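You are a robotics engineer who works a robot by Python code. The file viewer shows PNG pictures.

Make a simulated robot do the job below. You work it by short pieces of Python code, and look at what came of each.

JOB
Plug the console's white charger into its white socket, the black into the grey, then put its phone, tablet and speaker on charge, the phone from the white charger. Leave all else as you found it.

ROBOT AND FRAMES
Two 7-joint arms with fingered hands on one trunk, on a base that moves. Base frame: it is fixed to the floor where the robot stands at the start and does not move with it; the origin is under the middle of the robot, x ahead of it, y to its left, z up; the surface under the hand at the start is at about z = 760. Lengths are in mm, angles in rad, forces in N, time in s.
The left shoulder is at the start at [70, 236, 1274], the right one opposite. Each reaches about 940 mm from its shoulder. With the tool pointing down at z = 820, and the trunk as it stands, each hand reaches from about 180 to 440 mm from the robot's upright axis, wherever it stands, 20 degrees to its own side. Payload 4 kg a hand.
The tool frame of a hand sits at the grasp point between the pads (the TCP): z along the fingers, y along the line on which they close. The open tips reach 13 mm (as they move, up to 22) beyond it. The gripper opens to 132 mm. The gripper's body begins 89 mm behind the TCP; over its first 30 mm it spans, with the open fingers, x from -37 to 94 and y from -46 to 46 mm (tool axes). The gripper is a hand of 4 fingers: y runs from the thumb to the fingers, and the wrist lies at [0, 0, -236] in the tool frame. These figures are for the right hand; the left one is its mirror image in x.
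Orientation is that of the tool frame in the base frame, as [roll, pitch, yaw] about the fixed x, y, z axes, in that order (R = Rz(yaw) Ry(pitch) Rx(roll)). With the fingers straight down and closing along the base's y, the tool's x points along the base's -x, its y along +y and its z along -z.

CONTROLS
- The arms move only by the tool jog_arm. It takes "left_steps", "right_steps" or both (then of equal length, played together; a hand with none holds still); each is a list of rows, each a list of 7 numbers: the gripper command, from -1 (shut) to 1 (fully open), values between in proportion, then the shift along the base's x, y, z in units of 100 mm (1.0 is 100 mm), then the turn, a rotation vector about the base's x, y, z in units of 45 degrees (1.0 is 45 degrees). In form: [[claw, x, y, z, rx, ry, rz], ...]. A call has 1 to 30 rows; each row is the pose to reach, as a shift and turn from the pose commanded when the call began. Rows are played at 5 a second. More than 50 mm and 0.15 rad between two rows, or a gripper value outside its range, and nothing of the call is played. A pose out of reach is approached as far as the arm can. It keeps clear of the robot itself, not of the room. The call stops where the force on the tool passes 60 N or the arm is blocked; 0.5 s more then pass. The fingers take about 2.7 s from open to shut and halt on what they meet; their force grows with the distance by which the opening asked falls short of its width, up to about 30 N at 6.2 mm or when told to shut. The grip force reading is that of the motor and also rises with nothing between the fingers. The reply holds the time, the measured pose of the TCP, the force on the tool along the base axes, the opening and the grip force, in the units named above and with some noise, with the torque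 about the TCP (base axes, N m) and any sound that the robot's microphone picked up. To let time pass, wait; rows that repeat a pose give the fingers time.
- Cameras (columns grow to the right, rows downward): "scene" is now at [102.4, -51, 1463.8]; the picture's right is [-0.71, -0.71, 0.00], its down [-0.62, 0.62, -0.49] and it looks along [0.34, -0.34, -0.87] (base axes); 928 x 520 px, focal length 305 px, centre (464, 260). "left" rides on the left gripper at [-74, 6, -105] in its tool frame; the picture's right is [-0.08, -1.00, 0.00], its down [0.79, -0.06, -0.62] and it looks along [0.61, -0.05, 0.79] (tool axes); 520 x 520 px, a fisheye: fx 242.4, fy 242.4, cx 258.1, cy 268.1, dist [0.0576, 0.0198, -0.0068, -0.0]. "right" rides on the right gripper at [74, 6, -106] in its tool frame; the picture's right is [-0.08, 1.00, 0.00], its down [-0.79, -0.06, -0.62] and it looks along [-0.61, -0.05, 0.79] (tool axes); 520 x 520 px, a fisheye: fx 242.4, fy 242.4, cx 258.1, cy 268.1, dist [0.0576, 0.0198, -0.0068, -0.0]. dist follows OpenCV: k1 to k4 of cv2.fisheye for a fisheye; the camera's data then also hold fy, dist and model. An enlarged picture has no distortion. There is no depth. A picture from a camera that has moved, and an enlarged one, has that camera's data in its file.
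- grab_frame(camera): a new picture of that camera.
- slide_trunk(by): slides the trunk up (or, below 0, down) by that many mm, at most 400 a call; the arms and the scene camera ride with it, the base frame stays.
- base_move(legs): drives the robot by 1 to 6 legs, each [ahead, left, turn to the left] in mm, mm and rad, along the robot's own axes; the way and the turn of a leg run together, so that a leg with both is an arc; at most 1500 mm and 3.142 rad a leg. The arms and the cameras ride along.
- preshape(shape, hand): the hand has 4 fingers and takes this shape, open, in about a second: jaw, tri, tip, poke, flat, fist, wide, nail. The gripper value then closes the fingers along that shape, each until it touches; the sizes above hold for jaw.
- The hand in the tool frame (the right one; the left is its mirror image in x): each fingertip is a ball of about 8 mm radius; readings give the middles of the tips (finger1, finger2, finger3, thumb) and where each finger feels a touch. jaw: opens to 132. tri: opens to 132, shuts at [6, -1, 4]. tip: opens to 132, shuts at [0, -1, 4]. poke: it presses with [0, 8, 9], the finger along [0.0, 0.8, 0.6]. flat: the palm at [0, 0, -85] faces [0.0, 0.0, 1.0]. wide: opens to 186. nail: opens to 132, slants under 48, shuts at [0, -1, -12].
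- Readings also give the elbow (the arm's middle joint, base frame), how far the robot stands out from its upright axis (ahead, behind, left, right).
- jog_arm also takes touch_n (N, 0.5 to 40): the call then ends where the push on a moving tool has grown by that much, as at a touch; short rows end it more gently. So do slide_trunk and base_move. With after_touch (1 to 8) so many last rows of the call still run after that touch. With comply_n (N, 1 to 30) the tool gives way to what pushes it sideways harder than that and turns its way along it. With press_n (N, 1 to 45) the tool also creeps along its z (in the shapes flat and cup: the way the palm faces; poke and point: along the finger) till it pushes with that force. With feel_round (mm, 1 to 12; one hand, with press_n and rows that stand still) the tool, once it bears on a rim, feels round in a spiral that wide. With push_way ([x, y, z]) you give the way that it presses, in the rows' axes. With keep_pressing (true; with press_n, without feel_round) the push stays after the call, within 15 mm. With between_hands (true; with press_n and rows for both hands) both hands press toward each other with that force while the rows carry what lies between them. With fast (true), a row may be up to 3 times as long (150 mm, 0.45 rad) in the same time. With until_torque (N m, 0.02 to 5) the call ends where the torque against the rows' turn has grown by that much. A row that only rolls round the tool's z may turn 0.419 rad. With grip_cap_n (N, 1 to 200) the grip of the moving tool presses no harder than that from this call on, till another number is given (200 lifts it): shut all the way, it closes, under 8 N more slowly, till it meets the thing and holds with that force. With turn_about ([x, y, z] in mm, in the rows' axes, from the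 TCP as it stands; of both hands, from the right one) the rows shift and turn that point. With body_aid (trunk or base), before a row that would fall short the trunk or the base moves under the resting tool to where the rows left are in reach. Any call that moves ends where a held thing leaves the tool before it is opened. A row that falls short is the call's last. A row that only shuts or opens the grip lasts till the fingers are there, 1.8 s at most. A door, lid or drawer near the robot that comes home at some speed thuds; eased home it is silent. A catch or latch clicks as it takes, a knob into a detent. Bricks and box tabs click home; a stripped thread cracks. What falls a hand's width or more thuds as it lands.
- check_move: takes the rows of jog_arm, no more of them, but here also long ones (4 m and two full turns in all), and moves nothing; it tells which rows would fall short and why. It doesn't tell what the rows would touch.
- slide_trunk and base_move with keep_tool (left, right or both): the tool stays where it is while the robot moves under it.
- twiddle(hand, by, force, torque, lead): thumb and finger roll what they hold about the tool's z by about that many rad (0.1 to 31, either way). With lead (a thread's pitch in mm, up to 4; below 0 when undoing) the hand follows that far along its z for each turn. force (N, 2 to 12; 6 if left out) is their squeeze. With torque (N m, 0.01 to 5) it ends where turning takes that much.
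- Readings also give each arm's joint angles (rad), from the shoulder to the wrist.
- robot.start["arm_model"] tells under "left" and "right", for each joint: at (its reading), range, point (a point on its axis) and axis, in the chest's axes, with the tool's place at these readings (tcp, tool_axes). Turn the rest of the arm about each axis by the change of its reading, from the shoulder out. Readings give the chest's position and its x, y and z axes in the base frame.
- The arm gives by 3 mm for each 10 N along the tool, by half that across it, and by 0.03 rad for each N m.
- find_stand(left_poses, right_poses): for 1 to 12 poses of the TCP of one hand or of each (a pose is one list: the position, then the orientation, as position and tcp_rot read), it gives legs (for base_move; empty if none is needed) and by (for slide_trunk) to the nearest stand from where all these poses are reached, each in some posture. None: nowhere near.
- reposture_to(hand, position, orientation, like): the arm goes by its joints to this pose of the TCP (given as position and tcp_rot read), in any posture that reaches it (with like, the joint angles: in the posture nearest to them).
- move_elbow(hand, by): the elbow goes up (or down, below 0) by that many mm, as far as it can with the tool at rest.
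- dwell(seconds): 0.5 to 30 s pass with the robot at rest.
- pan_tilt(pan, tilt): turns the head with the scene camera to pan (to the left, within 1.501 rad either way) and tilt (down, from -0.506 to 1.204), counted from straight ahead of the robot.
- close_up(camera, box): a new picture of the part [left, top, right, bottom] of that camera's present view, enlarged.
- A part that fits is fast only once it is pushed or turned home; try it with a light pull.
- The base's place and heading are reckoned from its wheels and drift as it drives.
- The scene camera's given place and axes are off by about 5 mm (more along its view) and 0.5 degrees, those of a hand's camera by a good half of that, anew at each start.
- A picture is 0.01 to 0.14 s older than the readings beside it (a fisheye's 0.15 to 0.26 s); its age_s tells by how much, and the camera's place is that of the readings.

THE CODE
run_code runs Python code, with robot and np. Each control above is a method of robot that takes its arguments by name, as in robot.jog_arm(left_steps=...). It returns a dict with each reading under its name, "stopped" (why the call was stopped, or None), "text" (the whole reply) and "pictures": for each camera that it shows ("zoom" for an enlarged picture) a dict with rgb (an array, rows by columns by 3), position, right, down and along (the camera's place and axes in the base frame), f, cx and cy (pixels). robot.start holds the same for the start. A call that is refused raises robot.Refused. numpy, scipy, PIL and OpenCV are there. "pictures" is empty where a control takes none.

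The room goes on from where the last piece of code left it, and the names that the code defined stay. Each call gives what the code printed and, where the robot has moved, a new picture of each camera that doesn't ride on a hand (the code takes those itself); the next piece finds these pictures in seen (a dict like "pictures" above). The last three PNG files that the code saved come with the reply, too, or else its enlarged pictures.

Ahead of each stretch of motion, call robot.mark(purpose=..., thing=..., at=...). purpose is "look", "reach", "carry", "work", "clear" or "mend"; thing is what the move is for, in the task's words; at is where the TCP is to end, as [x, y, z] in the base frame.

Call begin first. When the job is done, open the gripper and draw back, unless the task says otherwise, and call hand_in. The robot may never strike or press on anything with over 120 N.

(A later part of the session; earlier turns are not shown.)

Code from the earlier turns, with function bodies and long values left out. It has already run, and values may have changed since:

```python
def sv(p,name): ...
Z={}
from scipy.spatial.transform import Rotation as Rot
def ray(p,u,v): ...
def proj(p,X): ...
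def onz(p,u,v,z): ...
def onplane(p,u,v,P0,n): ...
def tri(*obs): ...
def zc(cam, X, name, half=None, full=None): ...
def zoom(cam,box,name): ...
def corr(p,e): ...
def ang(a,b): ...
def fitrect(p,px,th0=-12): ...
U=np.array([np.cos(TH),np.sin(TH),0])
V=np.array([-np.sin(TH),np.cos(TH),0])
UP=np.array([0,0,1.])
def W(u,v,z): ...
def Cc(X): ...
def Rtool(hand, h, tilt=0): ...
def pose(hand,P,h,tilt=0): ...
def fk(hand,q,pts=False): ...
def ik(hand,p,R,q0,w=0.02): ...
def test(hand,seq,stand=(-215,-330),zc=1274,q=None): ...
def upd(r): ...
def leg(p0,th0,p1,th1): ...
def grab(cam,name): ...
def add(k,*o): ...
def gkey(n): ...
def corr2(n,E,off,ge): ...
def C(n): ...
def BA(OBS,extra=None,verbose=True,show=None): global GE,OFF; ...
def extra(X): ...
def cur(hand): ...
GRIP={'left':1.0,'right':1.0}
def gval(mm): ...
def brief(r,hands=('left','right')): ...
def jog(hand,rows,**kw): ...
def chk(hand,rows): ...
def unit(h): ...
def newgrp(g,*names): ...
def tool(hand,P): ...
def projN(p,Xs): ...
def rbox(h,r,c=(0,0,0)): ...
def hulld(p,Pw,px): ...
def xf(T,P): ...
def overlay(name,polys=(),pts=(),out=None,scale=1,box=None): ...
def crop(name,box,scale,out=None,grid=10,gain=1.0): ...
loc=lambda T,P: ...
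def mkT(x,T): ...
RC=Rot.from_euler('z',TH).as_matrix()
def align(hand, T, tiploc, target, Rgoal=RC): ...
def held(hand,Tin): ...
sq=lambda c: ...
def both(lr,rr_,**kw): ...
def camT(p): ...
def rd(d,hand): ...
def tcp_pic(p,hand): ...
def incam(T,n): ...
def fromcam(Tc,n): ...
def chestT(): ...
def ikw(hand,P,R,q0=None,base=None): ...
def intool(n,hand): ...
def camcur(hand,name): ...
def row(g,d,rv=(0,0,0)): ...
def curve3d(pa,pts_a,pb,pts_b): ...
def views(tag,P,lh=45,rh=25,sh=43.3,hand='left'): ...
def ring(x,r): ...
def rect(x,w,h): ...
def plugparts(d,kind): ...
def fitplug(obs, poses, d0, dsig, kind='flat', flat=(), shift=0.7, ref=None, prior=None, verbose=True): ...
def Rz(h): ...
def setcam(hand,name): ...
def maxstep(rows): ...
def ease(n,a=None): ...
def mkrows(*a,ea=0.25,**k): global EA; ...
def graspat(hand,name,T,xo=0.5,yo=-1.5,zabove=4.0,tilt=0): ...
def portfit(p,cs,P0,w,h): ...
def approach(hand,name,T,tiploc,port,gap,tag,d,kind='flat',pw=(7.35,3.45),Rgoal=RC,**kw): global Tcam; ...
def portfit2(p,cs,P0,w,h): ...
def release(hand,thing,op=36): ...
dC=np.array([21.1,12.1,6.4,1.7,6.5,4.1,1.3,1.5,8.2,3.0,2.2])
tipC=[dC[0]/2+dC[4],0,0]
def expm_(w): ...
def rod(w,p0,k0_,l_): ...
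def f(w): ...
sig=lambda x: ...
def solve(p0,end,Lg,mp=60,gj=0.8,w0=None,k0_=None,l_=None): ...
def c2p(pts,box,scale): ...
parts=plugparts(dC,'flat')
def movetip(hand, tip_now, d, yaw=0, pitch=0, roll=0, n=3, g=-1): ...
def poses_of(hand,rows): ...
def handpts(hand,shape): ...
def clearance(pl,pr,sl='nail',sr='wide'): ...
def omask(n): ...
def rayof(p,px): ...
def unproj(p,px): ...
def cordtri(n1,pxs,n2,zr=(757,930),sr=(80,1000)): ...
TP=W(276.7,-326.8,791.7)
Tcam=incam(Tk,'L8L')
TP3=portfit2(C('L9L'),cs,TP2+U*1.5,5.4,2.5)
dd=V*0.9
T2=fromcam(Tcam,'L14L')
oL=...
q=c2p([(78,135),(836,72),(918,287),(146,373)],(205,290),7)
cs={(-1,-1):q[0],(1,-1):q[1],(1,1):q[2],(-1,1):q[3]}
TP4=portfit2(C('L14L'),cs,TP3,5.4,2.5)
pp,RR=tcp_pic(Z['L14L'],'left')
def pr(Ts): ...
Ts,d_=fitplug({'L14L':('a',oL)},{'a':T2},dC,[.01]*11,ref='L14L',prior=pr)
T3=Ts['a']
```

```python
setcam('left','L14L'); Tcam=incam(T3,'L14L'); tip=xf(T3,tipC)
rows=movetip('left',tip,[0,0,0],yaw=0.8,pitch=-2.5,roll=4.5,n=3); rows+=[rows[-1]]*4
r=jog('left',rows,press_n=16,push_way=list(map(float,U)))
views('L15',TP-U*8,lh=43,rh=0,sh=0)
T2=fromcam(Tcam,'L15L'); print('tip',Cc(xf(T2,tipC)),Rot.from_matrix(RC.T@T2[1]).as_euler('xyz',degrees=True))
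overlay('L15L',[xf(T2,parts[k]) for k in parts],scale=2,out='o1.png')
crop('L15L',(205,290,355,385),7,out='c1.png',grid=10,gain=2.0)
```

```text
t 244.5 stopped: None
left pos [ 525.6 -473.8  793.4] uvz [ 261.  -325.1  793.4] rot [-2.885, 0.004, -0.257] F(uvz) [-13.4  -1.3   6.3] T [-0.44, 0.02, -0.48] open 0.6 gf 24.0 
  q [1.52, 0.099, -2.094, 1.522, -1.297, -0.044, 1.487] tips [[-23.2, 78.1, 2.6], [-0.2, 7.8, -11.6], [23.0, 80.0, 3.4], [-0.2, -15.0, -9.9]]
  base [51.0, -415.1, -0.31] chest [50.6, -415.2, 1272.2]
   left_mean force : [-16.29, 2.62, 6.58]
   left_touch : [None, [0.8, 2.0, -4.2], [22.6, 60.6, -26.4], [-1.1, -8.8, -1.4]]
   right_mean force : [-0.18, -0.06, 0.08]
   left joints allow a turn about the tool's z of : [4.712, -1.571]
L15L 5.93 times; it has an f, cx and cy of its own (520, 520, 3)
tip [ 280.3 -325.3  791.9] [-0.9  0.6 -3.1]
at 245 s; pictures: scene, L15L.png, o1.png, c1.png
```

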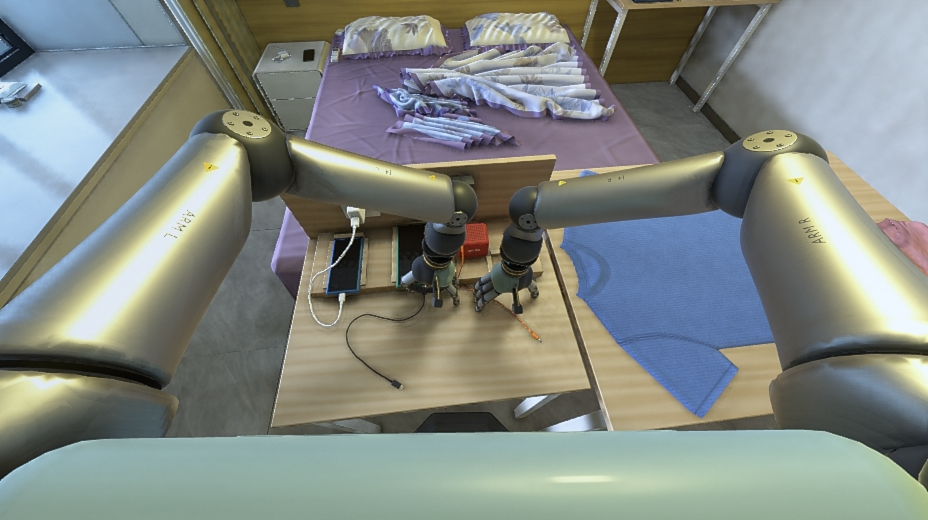

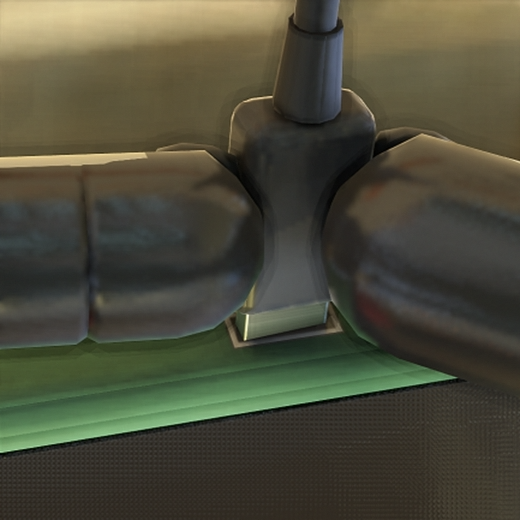

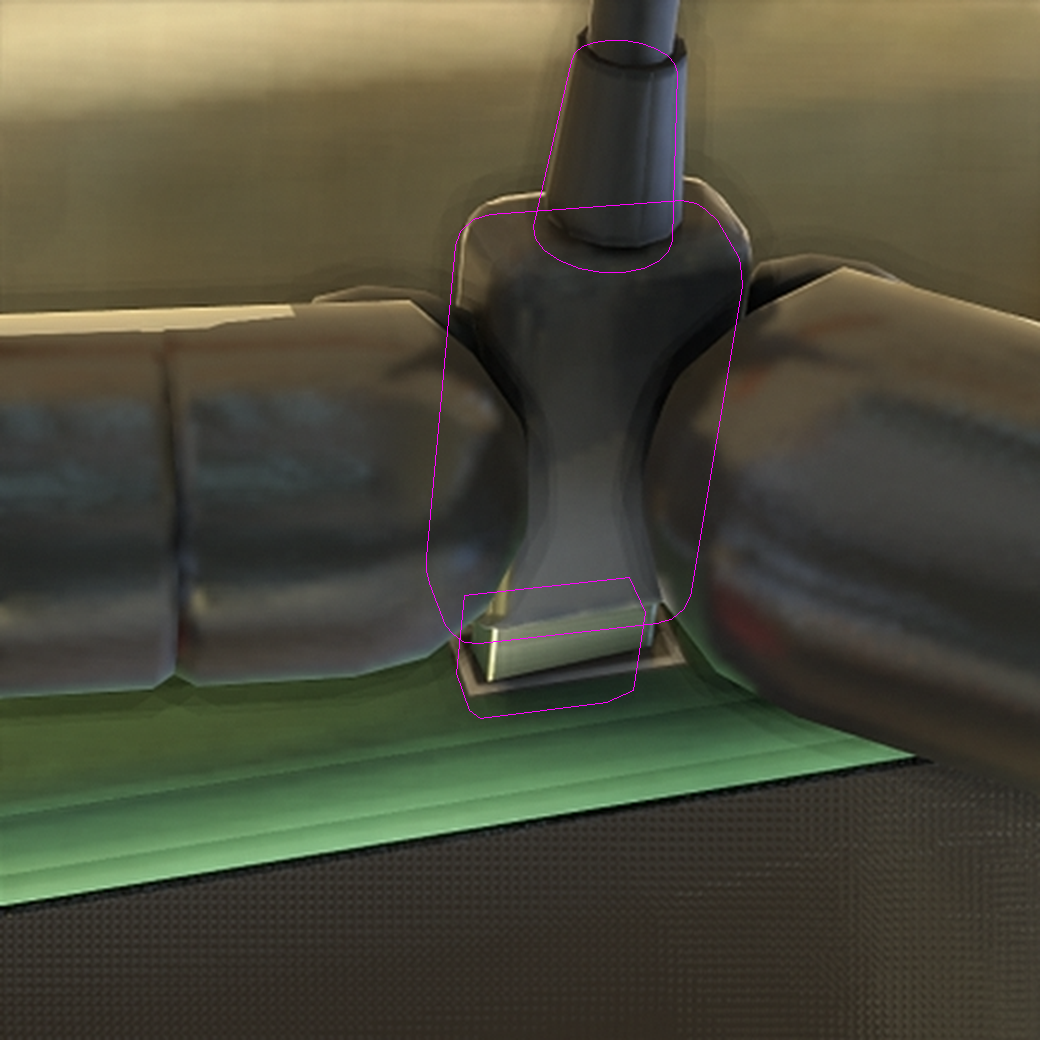

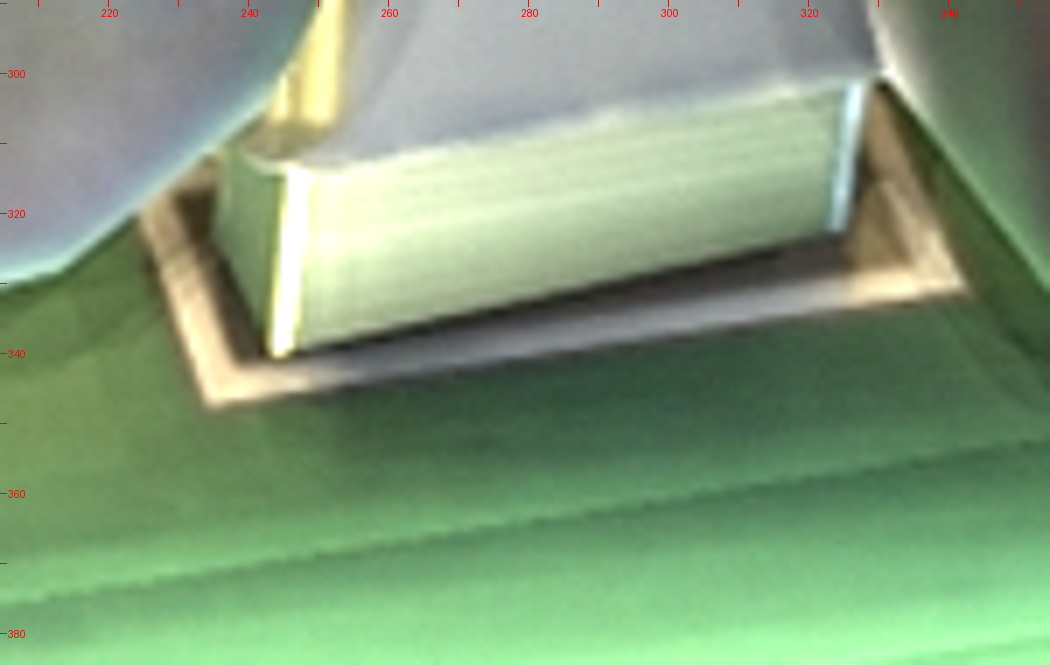

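```python
setcam('left','L15L'); tip=xf(T2,tipC)
robot.mark(purpose='mend',thing="black cable's plug in the tablet",at=list(map(float,cur('left')[0])))
rows=movetip('left',tip-U*10,-V*0.6-U*1.5,yaw=-0.5,roll=-16,n=7); rows+=[rows[-1]]*2
r=jog('left',rows,press_n=5,push_way=list(map(float,U)),grip_cap_n=12)
views('L16',TP-U*8,lh=43,rh=0,sh=0)
T2=fromcam(Tcam,'L16L'); print('tip',Cc(xf(T2,tipC)),Rot.from_matrix(RC.T@T2[1]).as_euler('xyz',degrees=True))
overlay('L16L',[xf(T2,parts[k]) for k in parts],scale=2,out='o1.png')
crop('L16L',(205,290,355,385),7,out='c1.png',grid=10,gain=2.0)
```

```text
t 246.8 stopped: None
left pos [ 524.5 -473.9  791. ] uvz [ 260.  -325.4  791. ] rot [3.131, -0.002, -0.256] F(uvz) [-4.9 -2.3  0.9] T [0.04, -0.06, -0.14] open 0.6 gf 11.9 
  q [1.511, 0.358, -2.039, 1.712, -1.082, -0.124, 1.388] tips [[-22.3, 77.1, 3.8], [-0.8, 9.5, -9.5], [23.3, 77.6, 4.2], [0.1, -14.3, -10.1]]
  base [51.0, -415.0, -0.31] chest [53.4, -417.0, 1273.0]
   left_mean force : [-4.99, -1.53, 0.97]
   left_touch : [None, [0.1, 4.1, -2.3], None, [-2.6, -7.5, -1.5]]
   right_mean force : [0.1, 0.0, -0.03]
   left joints allow a turn about the tool's z of : [4.538, -1.745]
L16L 5.93 times; it has an f, cx and cy of its own (520, 520, 3)
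tip [ 280.3 -324.3  792.1] [-16.1   0.1  -3.1]
at 247 s; pictures: scene, L16L.png, o1.png, c1.png
```

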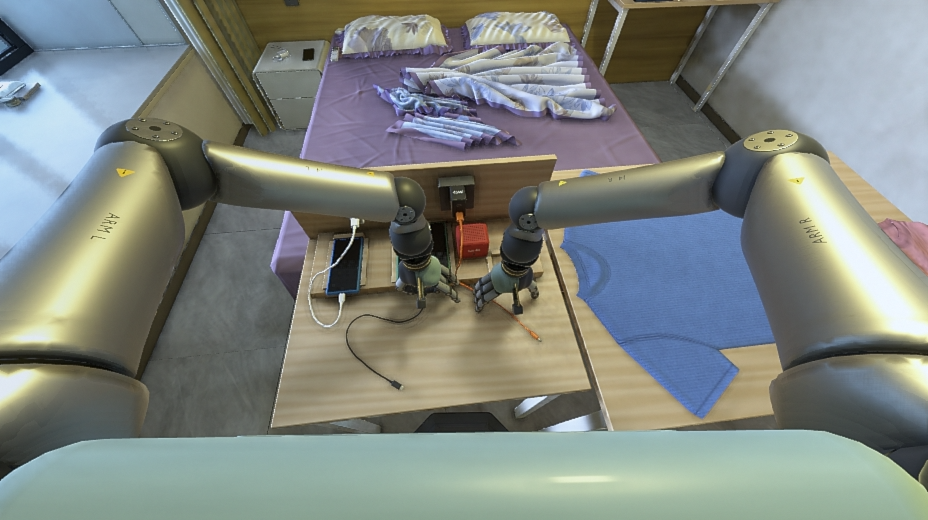

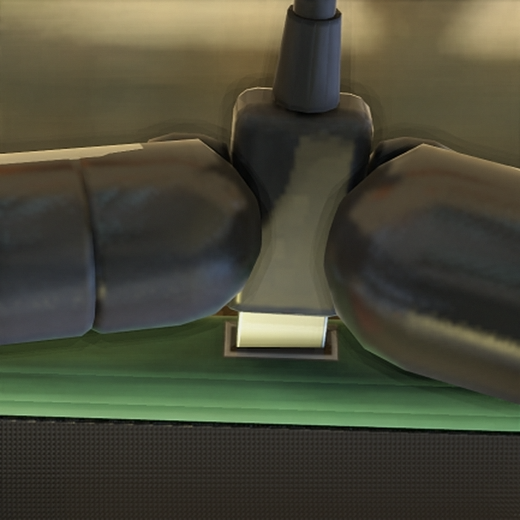

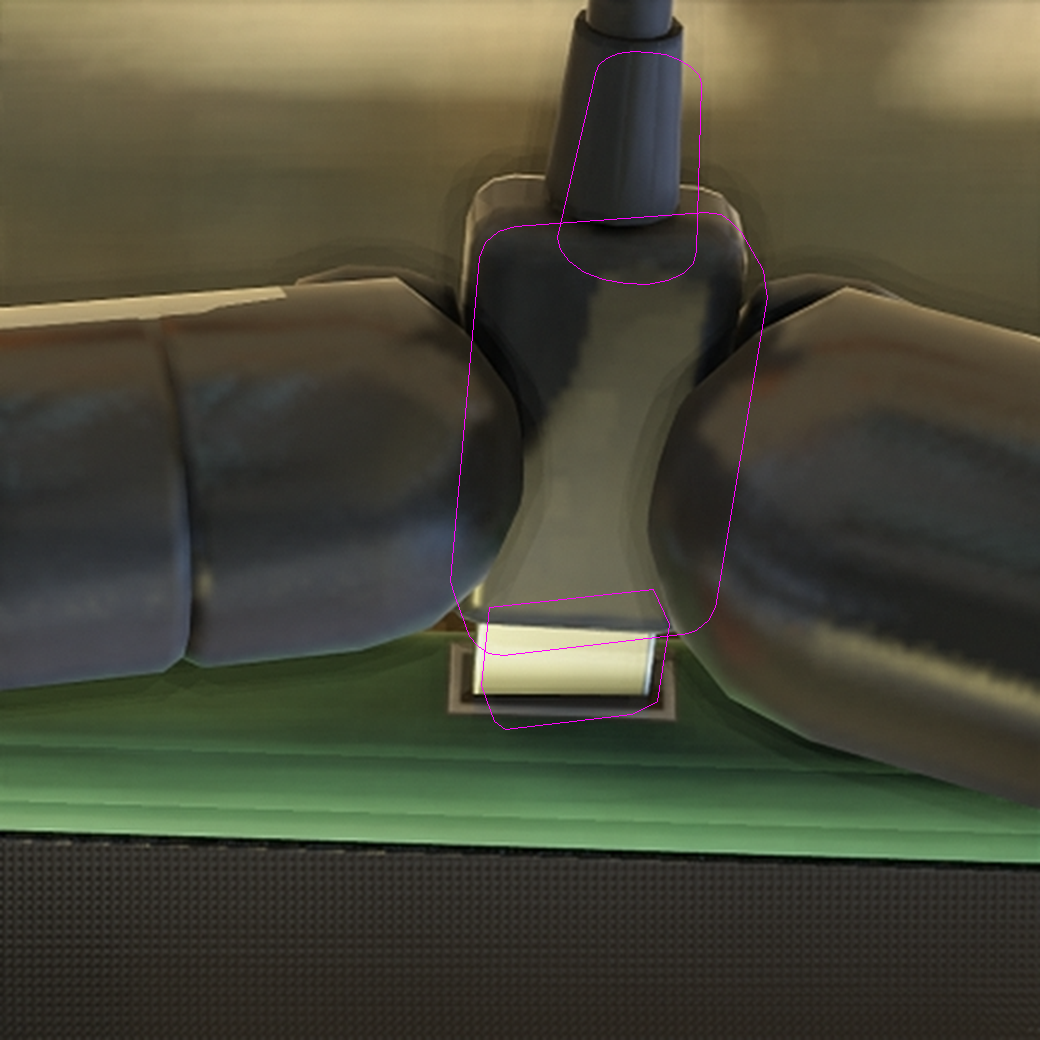

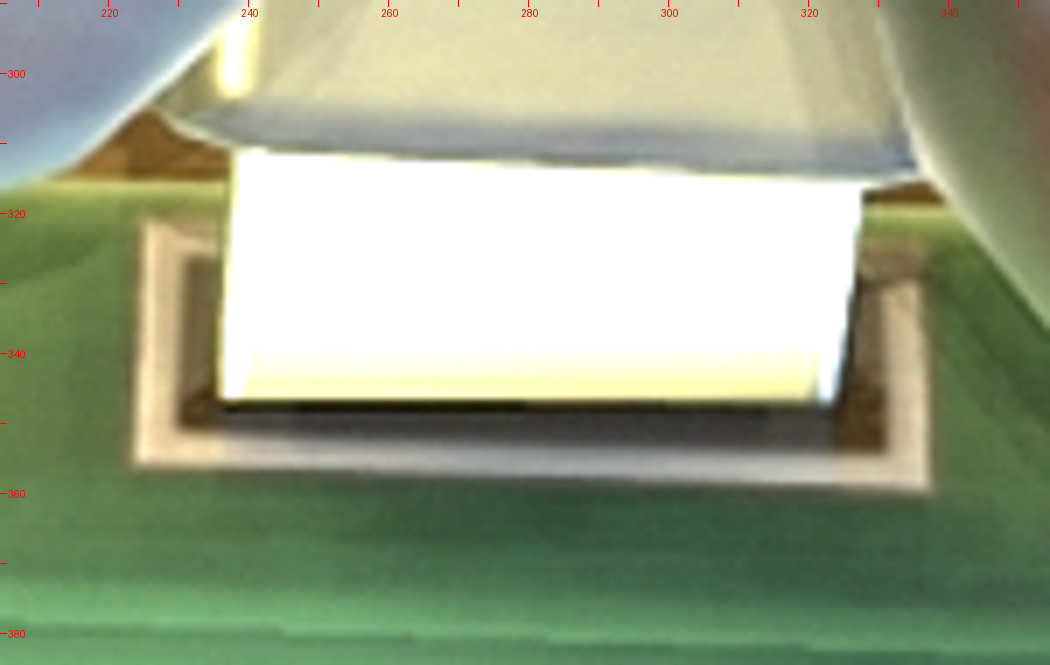

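```python
oL={'B':c2p([(540,175),(505,175),(480,190),(467,230),(462,290),(690,185),(720,195),(740,225),(747,270),(478,622),(560,627),(650,633)],(0,0),2),
    'S':c2p([(575,25),(561,110),(547,185),(684,40),(682,120),(680,195)],(0,0),2)}
q=c2p([(143,220),(928,245),(933,494),(133,466)],(205,290),7)
cs={(-1,-1):q[0],(1,-1):q[1],(1,1):q[2],(-1,1):q[3]}
TP4=portfit2(C('L16L'),cs,TP3,5.4,2.5)
pp,RR=tcp_pic(Z['L16L'],'left')
T0=(T2[0],Rot.from_euler('z',-3,degrees=True).as_matrix()@RC)
Ts,d_=fitplug({'L16L':('a',oL)},{'a':T0},dC,[.01]*11,ref='L16L',prior=pr)
T3=Ts['a']; print('in tool',RR.T@(T3[0]-pp),Rot.from_matrix(np.diag([1,-1,-1])@RR.T@T3[1]).as_euler('xyz',degrees=True))
overlay('L16L',[xf(T3,parts[k]) for k in parts]+[[TP4+V*a*5.4+UP*b*2.5 for a in(1,-1) for b in(1,-1)]],scale=2,out='o1.png')
```

```text
port [ 276.7 -324.7  793.5] [ 0.3 -0.2 -0.2  0.3  0.3 -0.  -0.4 -0.2  0.3  0.2  0.1]
dims [21.1 12.1  6.4  1.7  6.5  4.1  1.3  1.5  8.2  3.   2.2]
shifts {('left', 'gL16'): [-0.0, -0.0, -0.0]}
{'L16LB': [0.5, -0.1, -1.0, 0.1, 0.2, 0.9, -1.4, -1.4, -0.2, -0.3, -0.4, -0.2], 'L16LS': [1.0, -0.7, -1.4, 0.4, 0.0, -0.4]}
a [ 262.  -324.1  791.7] rpy [-1.  -6.  -2.8] tip [ 278.9 -324.9  793.5] sd [0.3 0.1 0.5] [1.4 1.1 0.4]
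in tool [ 2.5 -1.7  0.9] [-0.5 -6.   0.1]
at 247 s; pictures: o1.png
```

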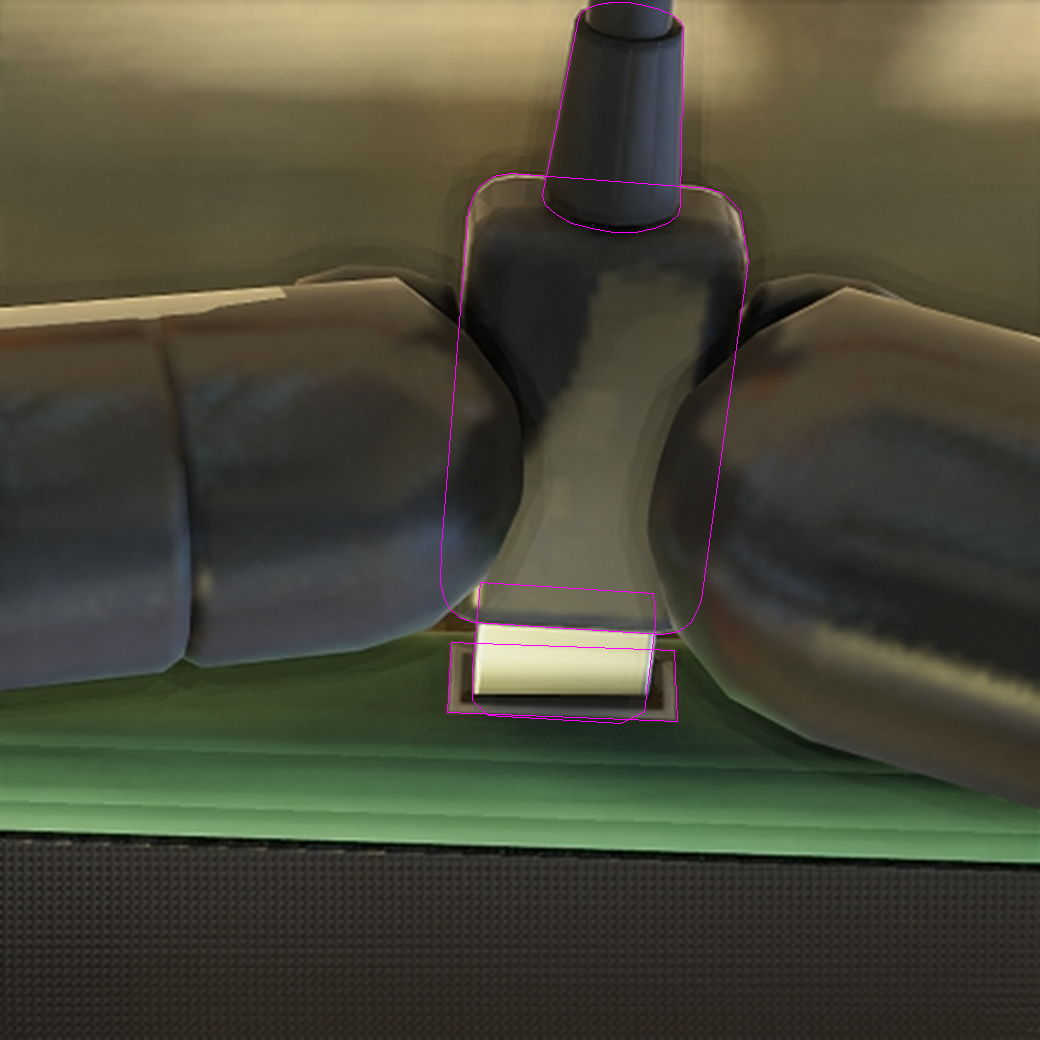

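```python
setcam('left','L16L'); Tcam=incam(T3,'L16L'); tip=xf(T3,tipC)
robot.mark(purpose='work',thing="black cable's plug into the tablet",at=list(map(float,cur('left')[0]+U*4.5+UP*2)))
rows=movetip('left',tip,UP*1.9-V*0.3,yaw=-1.0,n=2); rows+=[rows[-1]]*5
r=jog('left',rows,press_n=13,push_way=list(map(float,U)),grip_cap_n=20)
views('L17',TP-U*8,lh=43,rh=0,sh=0)
T2=fromcam(Tcam,'L17L'); print('tip',Cc(xf(T2,tipC)),Rot.from_matrix(RC.T@T2[1]).as_euler('xyz',degrees=True))
overlay('L17L',[xf(T2,parts[k]) for k in parts],scale=2,out='o1.png')
crop('L17L',(205,290,355,385),7,out='c1.png',grid=10,gain=2.0)
```

```text
t 248.7 stopped: None
left pos [ 528.6 -474.8  791.3] uvz [ 264.2 -325.4  791.3] rot [3.133, 0.001, -0.274] F(uvz) [-10.7  -1.2  -0.8] T [0.0, 0.04, -0.17] open 0.3 gf 20.0 
  q [1.513, 0.354, -2.039, 1.7, -1.084, -0.113, 1.363] tips [[-22.9, 77.1, 3.0], [-0.8, 9.5, -9.5], [22.3, 79.1, 4.2], [-0.3, -12.6, -10.5]]
  base [51.1, -415.1, -0.31] chest [52.9, -416.6, 1273.0]
   left_mean force : [-11.38, 1.28, 0.25]
   left_touch : [None, [1.9, 3.7, -2.8], None, [1.3, -8.1, -3.2]]
   right_mean force : [-0.05, -0.36, -0.05]
   left joints allow a turn about the tool's z of : [4.538, -1.745]
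L17L 5.94 times; it has an f, cx and cy of its own (520, 520, 3)
tip [ 281.2 -325.2  793.4] [-0.9 -5.8 -3.7]
at 249 s; pictures: scene, L17L.png, o1.png, c1.png
```

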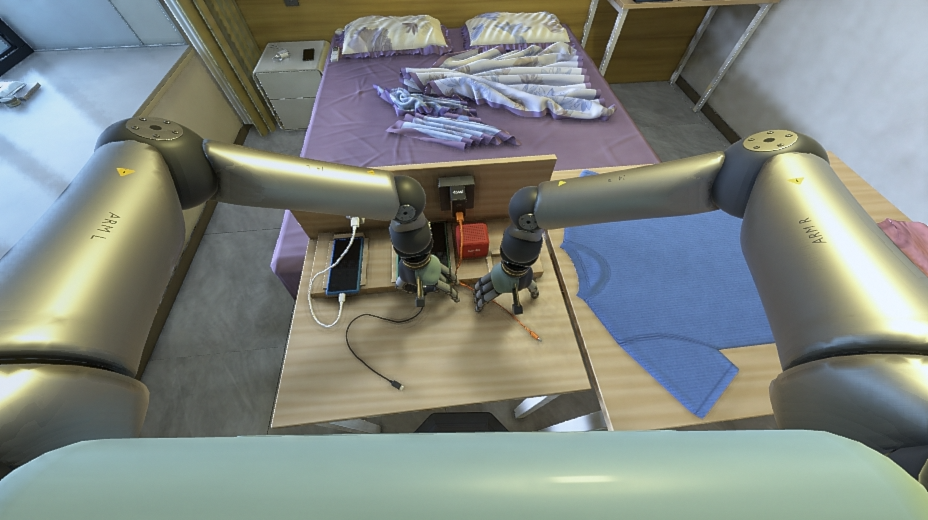

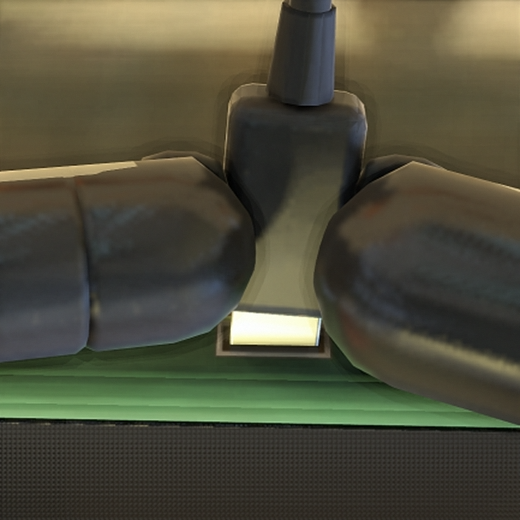

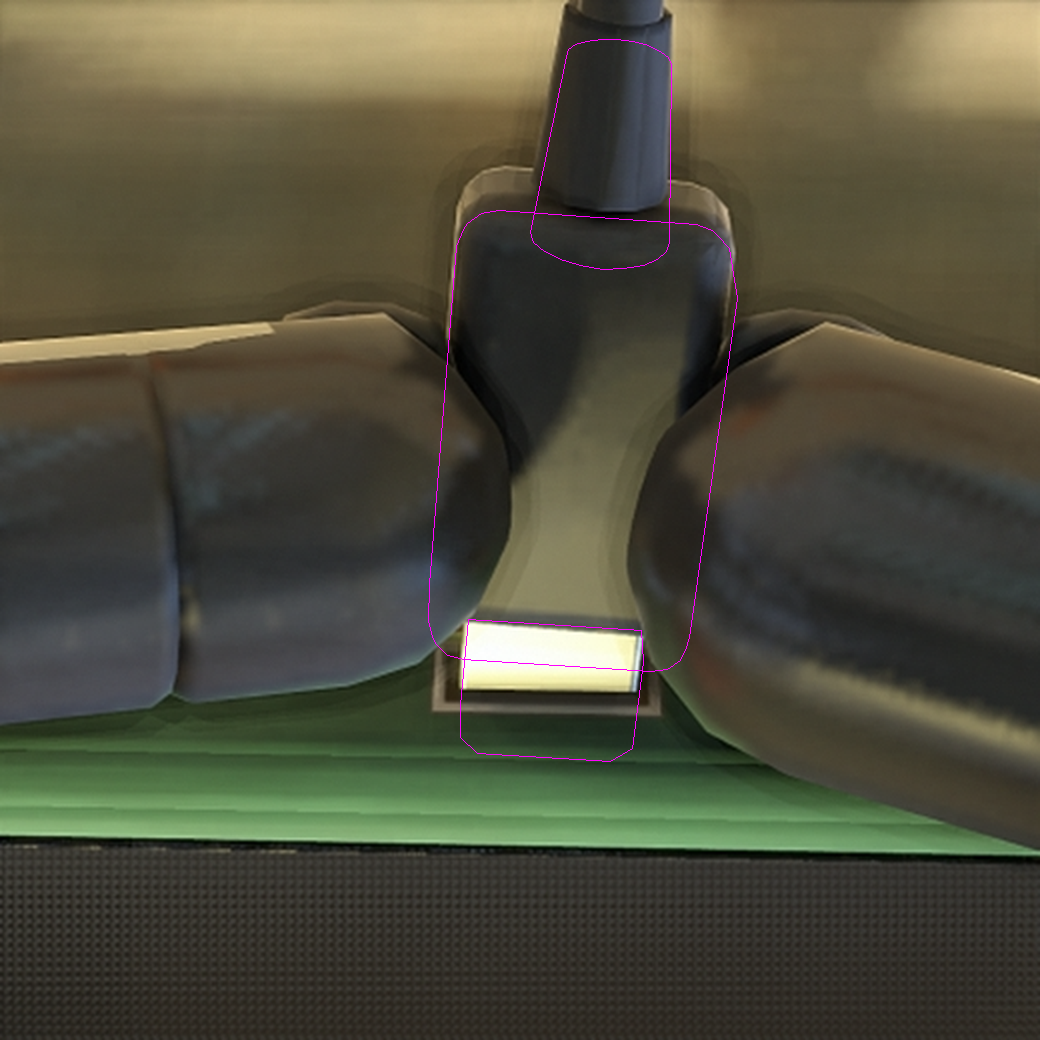

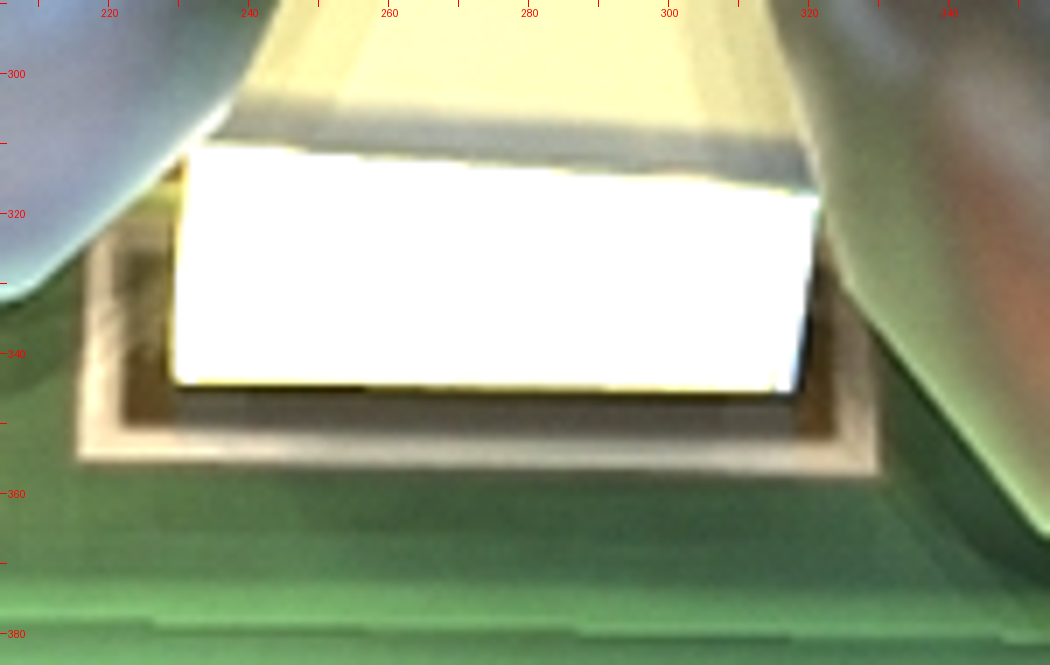

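```python
oL={'B':c2p([(528,168),(495,167),(470,181),(457,215),(451,290),(680,180),(708,188),(726,212),(735,255),(728,340),(472,620),(555,625),(638,633)],(0,0),2),
    'S':c2p([(565,15),(549,100),(534,175),(672,25),(671,100),(669,175)],(0,0),2)}
q=c2p([(86,235),(880,475),(76,463)],(205,290),7)
cs={(1,1):q[1],(-1,1):q[2]}
TP4=portfit2(C('L17L'),cs,TP4,5.4,2.5)
pp,RR=tcp_pic(Z['L17L'],'left')
Ts,d_=fitplug({'L17L':('a',oL)},{'a':T2},dC,[.01]*11,ref='L17L',prior=pr)
T3=Ts['a']; print('in tool',RR.T@(T3[0]-pp),Rot.from_matrix(np.diag([1,-1,-1])@RR.T@T3[1]).as_euler('xyz',degrees=True))
overlay('L17L',[xf(T3,parts[k]) for k in parts]+[[TP4+V*a*5.4+UP*b*2.5 for a in(1,-1) for b in(1,-1)]],scale=2,out='o1.png')
zoom('scene',[400,255,490,315],'L17S'); zoom('right',[400,210,520,330],'L17R')
```

```text
port [ 277.4 -325.2  792.4] [ 0.2  0.5 -0.2 -0.5  0.2 -0.3 -0.5]
dims [21.1 12.1  6.4  1.7  6.5  4.1  1.3  1.5  8.2  3.   2.2]
shifts {('left', 'gL17'): [0.0, 0.0, -0.0]}
{'L17LB': [0.3, 0.1, -0.8, -0.0, -0.1, 0.4, -1.0, -2.2, -0.7, 1.6, -0.3, -0.8, 0.1], 'L17LS': [0.3, -0.3, -0.4, 0.0, 0.1, -0.3]}
a [ 262.9 -324.2  790.4] rpy [-0.2 -7.1 -3.8] tip [ 279.7 -325.3  792.5] sd [0.3 0.1 0.5] [1.5 1.3 0.4]
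in tool [ 1.1 -1.6  2.2] [ 0.3 -7.3  0. ]
L17S 8.67 times; it has an f, cx and cy of its own (520, 928, 3)
L17R 2.18 times; it has an f, cx and cy of its own (520, 520, 3)
at 249 s; pictures: o1.png, L17S.png, L17R.png
```

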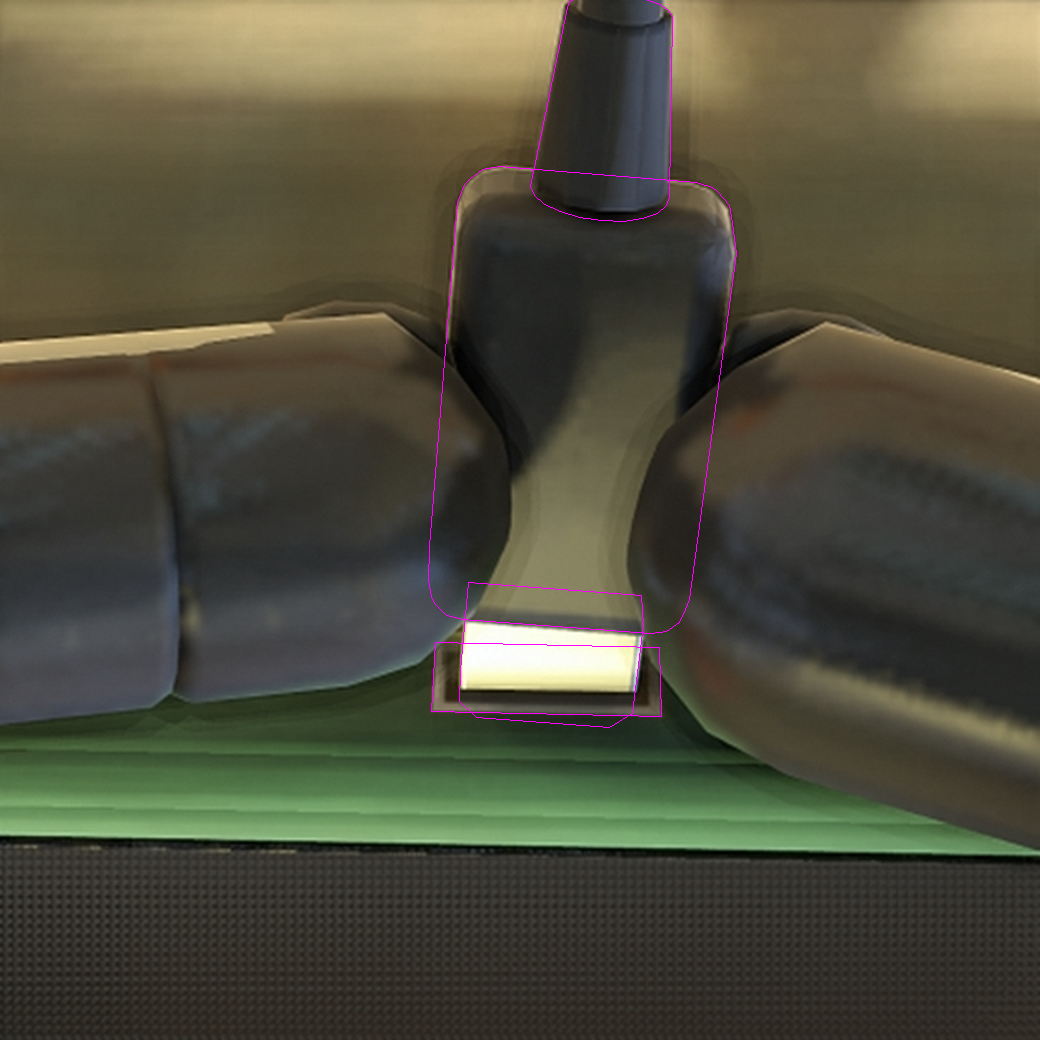

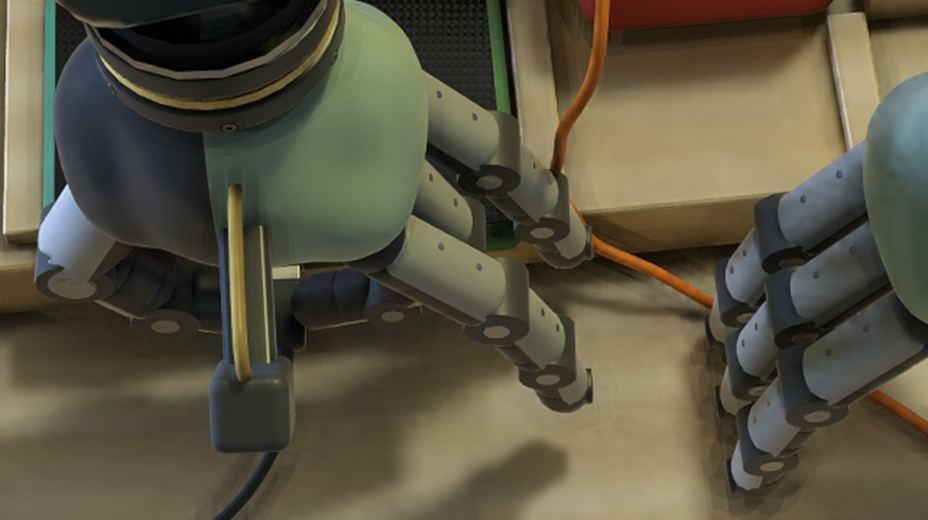

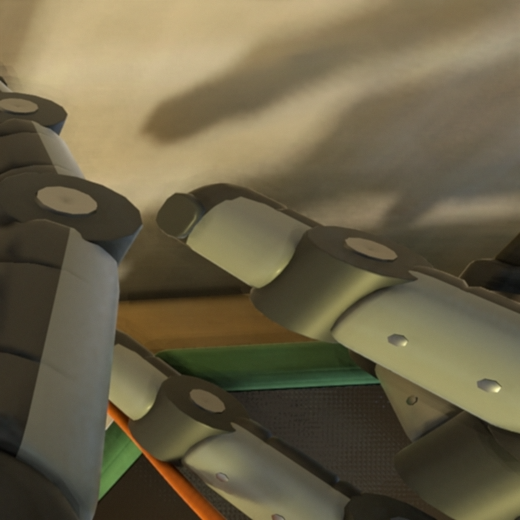

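```python
robot.mark(purpose='mend',thing="black cable's plug in the tablet",at=list(map(float,cur('left')[0]-U*6+UP*3)))
rows=[row(gval(26),-U*0.8),row(gval(26),-U*1.5),row(gval(30),-U*4+UP*1),row(gval(34),-U*7+UP*2)]
r=jog('left',rows,grip_cap_n=200)
r=upd(robot.dwell(seconds=0.5))
views('L18',TP-U*12,lh=50,rh=0,sh=43.3)
overlay('L18L',[xf(T3,parts[k]) for k in parts],scale=2,out='o1.png')
```

```text
t 251.8 stopped: None
left pos [ 523.9 -473.   795.6] uvz [ 259.2 -324.6  795.6] rot [3.135, -0.004, -0.269] F(uvz) [-0.3 -0.1 -1. ] T [0.03, 0.02, 0.04] open 31.6 gf 0.2 
  q [1.515, 0.361, -2.032, 1.724, -1.094, -0.129, 1.384] tips [[-22.2, 102.9, -12.0], [0.1, 25.1, -10.2], [23.7, 101.9, -10.9], [0.3, -25.8, -13.2]]
  base [51.1, -415.1, -0.31] chest [54.8, -416.2, 1273.3]
   left joints allow a turn about the tool's z of : [4.538, -1.745]
L18L 5.07 times; it has an f, cx and cy of its own (520, 520, 3)
L18S 5.99 times; it has an f, cx and cy of its own (520, 928, 3)
at 253 s; pictures: scene, L18L.png, L18S.png, o1.png
```

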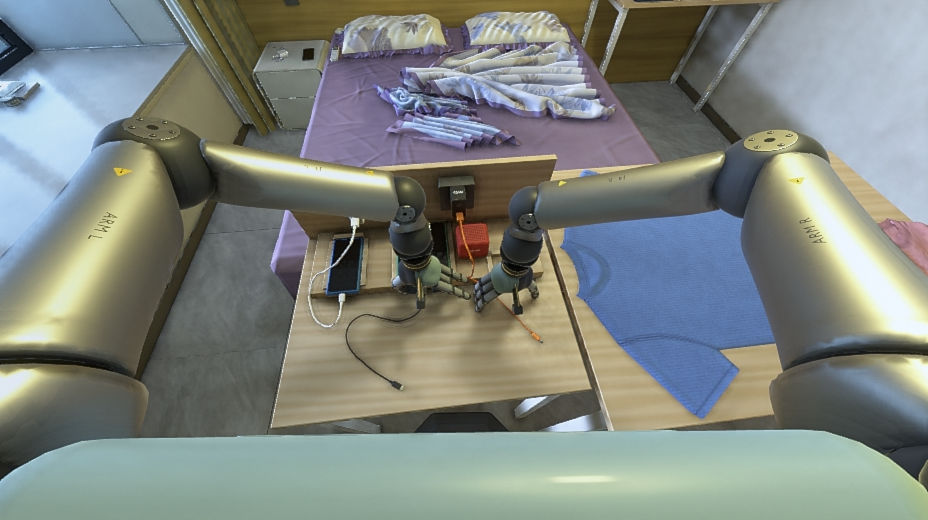

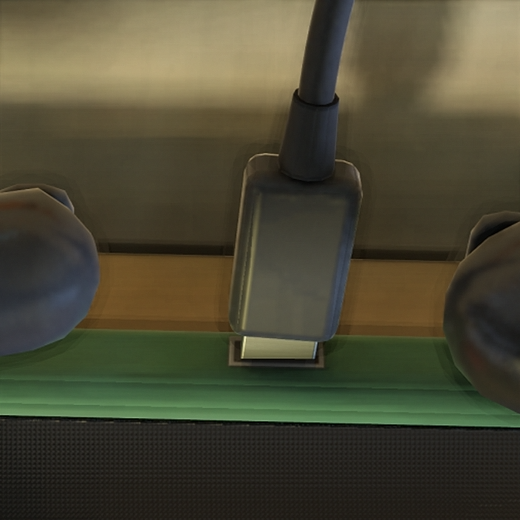

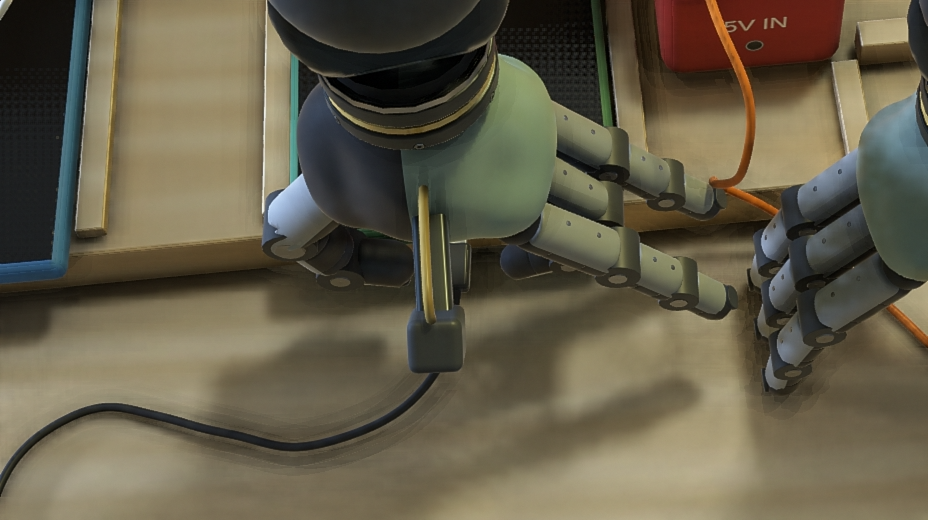

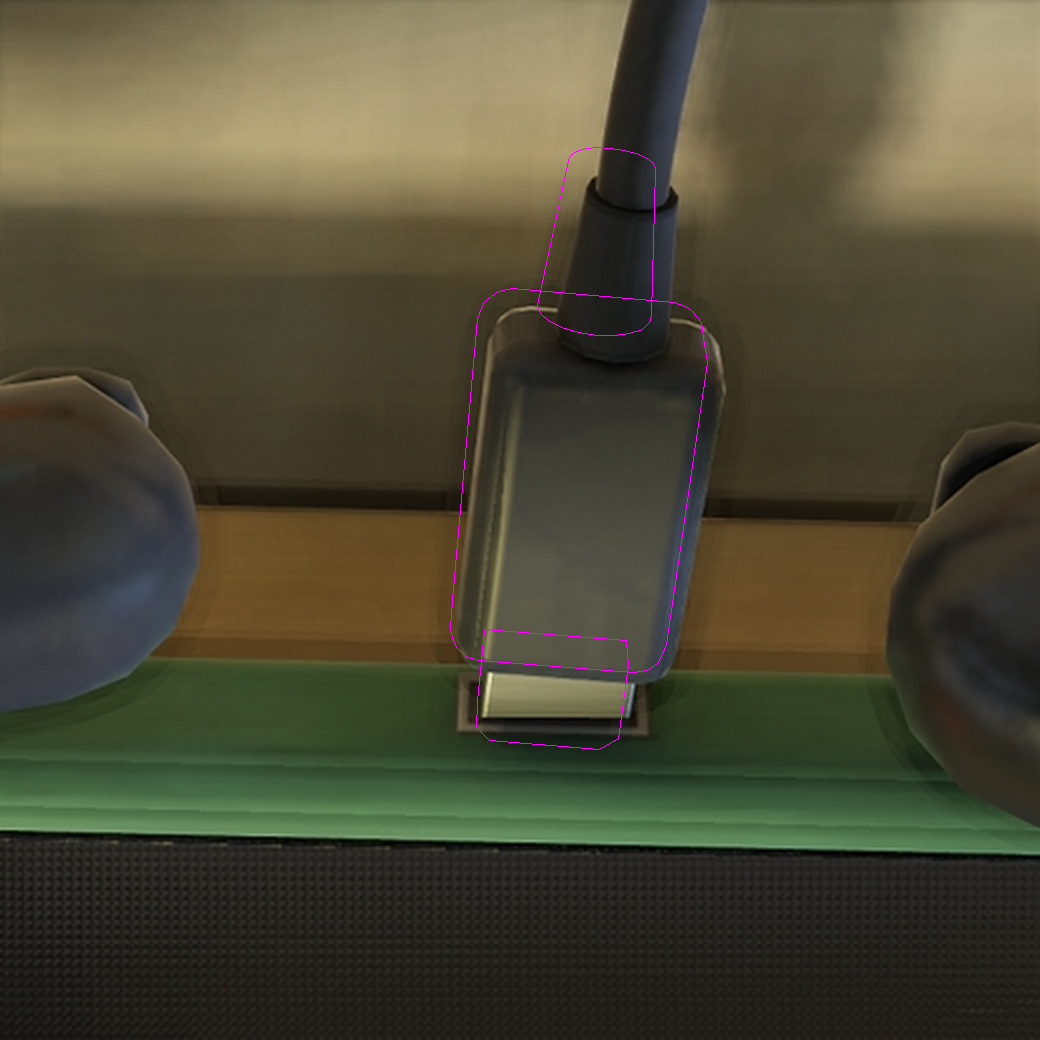

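```python
oL={'B':c2p([(553,308),(520,308),(497,325),(487,360),(474,500),(459,640),(470,666),(560,677),(640,684),(668,675),(683,640),(705,500),(725,390),(718,345),(698,322)],(0,0),2),
    'S':c2p([(588,192),(574,265),(560,335),(678,200),(674,270),(669,340)],(0,0),2)}
q=c2p([(459,673),(648,736),(457,731)],(0,0),2)
cs={(-1,-1):q[0],(1,1):q[1],(-1,1):q[2]}
TP4=portfit2(C('L18L'),cs,TP4,5.4,2.5)
Ts,d_=fitplug({'L18L':('a',oL)},{'a':T3},dC,[.01]*11,ref='L18L',prior=pr)
T4=Ts['a']; pp,RR=tcp_pic(Z['L18L'],'left'); print('in tool',RR.T@(T4[0]-pp))
overlay('L18L',[xf(T4,parts[k]) for k in parts],scale=2,out='o1.png')
r=upd(robot.preshape(shape='tip',hand='left')); GRIP['left']=1.0; brief(r,('left',))
views('L19',TP-U*12,lh=50,rh=0,sh=43.3)
```

```text
port [ 276.7 -325.   792.7] [ 0.4  0.  -0.2  0.1 -0.2 -0.1 -0.2  0.1  0.1]
dims [21.1 12.1  6.4  1.7  6.5  4.1  1.3  1.5  8.2  3.   2.2]
shifts {('left', 'gL18'): [0.0, 0.0, 0.0]}
{'L18LB': [0.2, -0.3, 0.1, 1.2, -0.7, 0.7, 0.4, -0.8, 0.1, -0.0, 1.9, 0.1, -0.0, -0.7, -0.1], 'L18LS': [0.4, -1.7, -0.5, 0.1, 0.0, -0.4]}
a [ 262.7 -323.5  792. ] rpy [-3.  -3.6 -5. ] tip [ 279.7 -325.   793. ] sd [0.3 0.1 0.4] [1.7 0.9 0.3]
in tool [ 4.6 -2.4  3.8]
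t 253.6 stopped: None
left pos [ 523.8 -473.   795.6] uvz [ 259.1 -324.6  795.6] rot [3.135, -0.004, -0.269] F(uvz) [0.3 0.6 0. ] T [0.03, 0.0, 0.01] open 132.1 gf 0.0 
  q [1.515, 0.361, -2.032, 1.724, -1.094, -0.129, 1.384] tips [[-22.2, 102.9, -12.0], [-0.6, 73.6, 5.3], [23.7, 101.9, -10.9], [0.9, -75.1, 3.8]]
  base [51.1, -415.1, -0.31] chest [54.7, -416.2, 1273.3]
L19L 5.07 times; it has an f, cx and cy of its own (520, 520, 3)
L19S 5.99 times; it has an f, cx and cy of its own (520, 928, 3)
at 254 s; pictures: scene, o1.png, L19L.png, L19S.png
```

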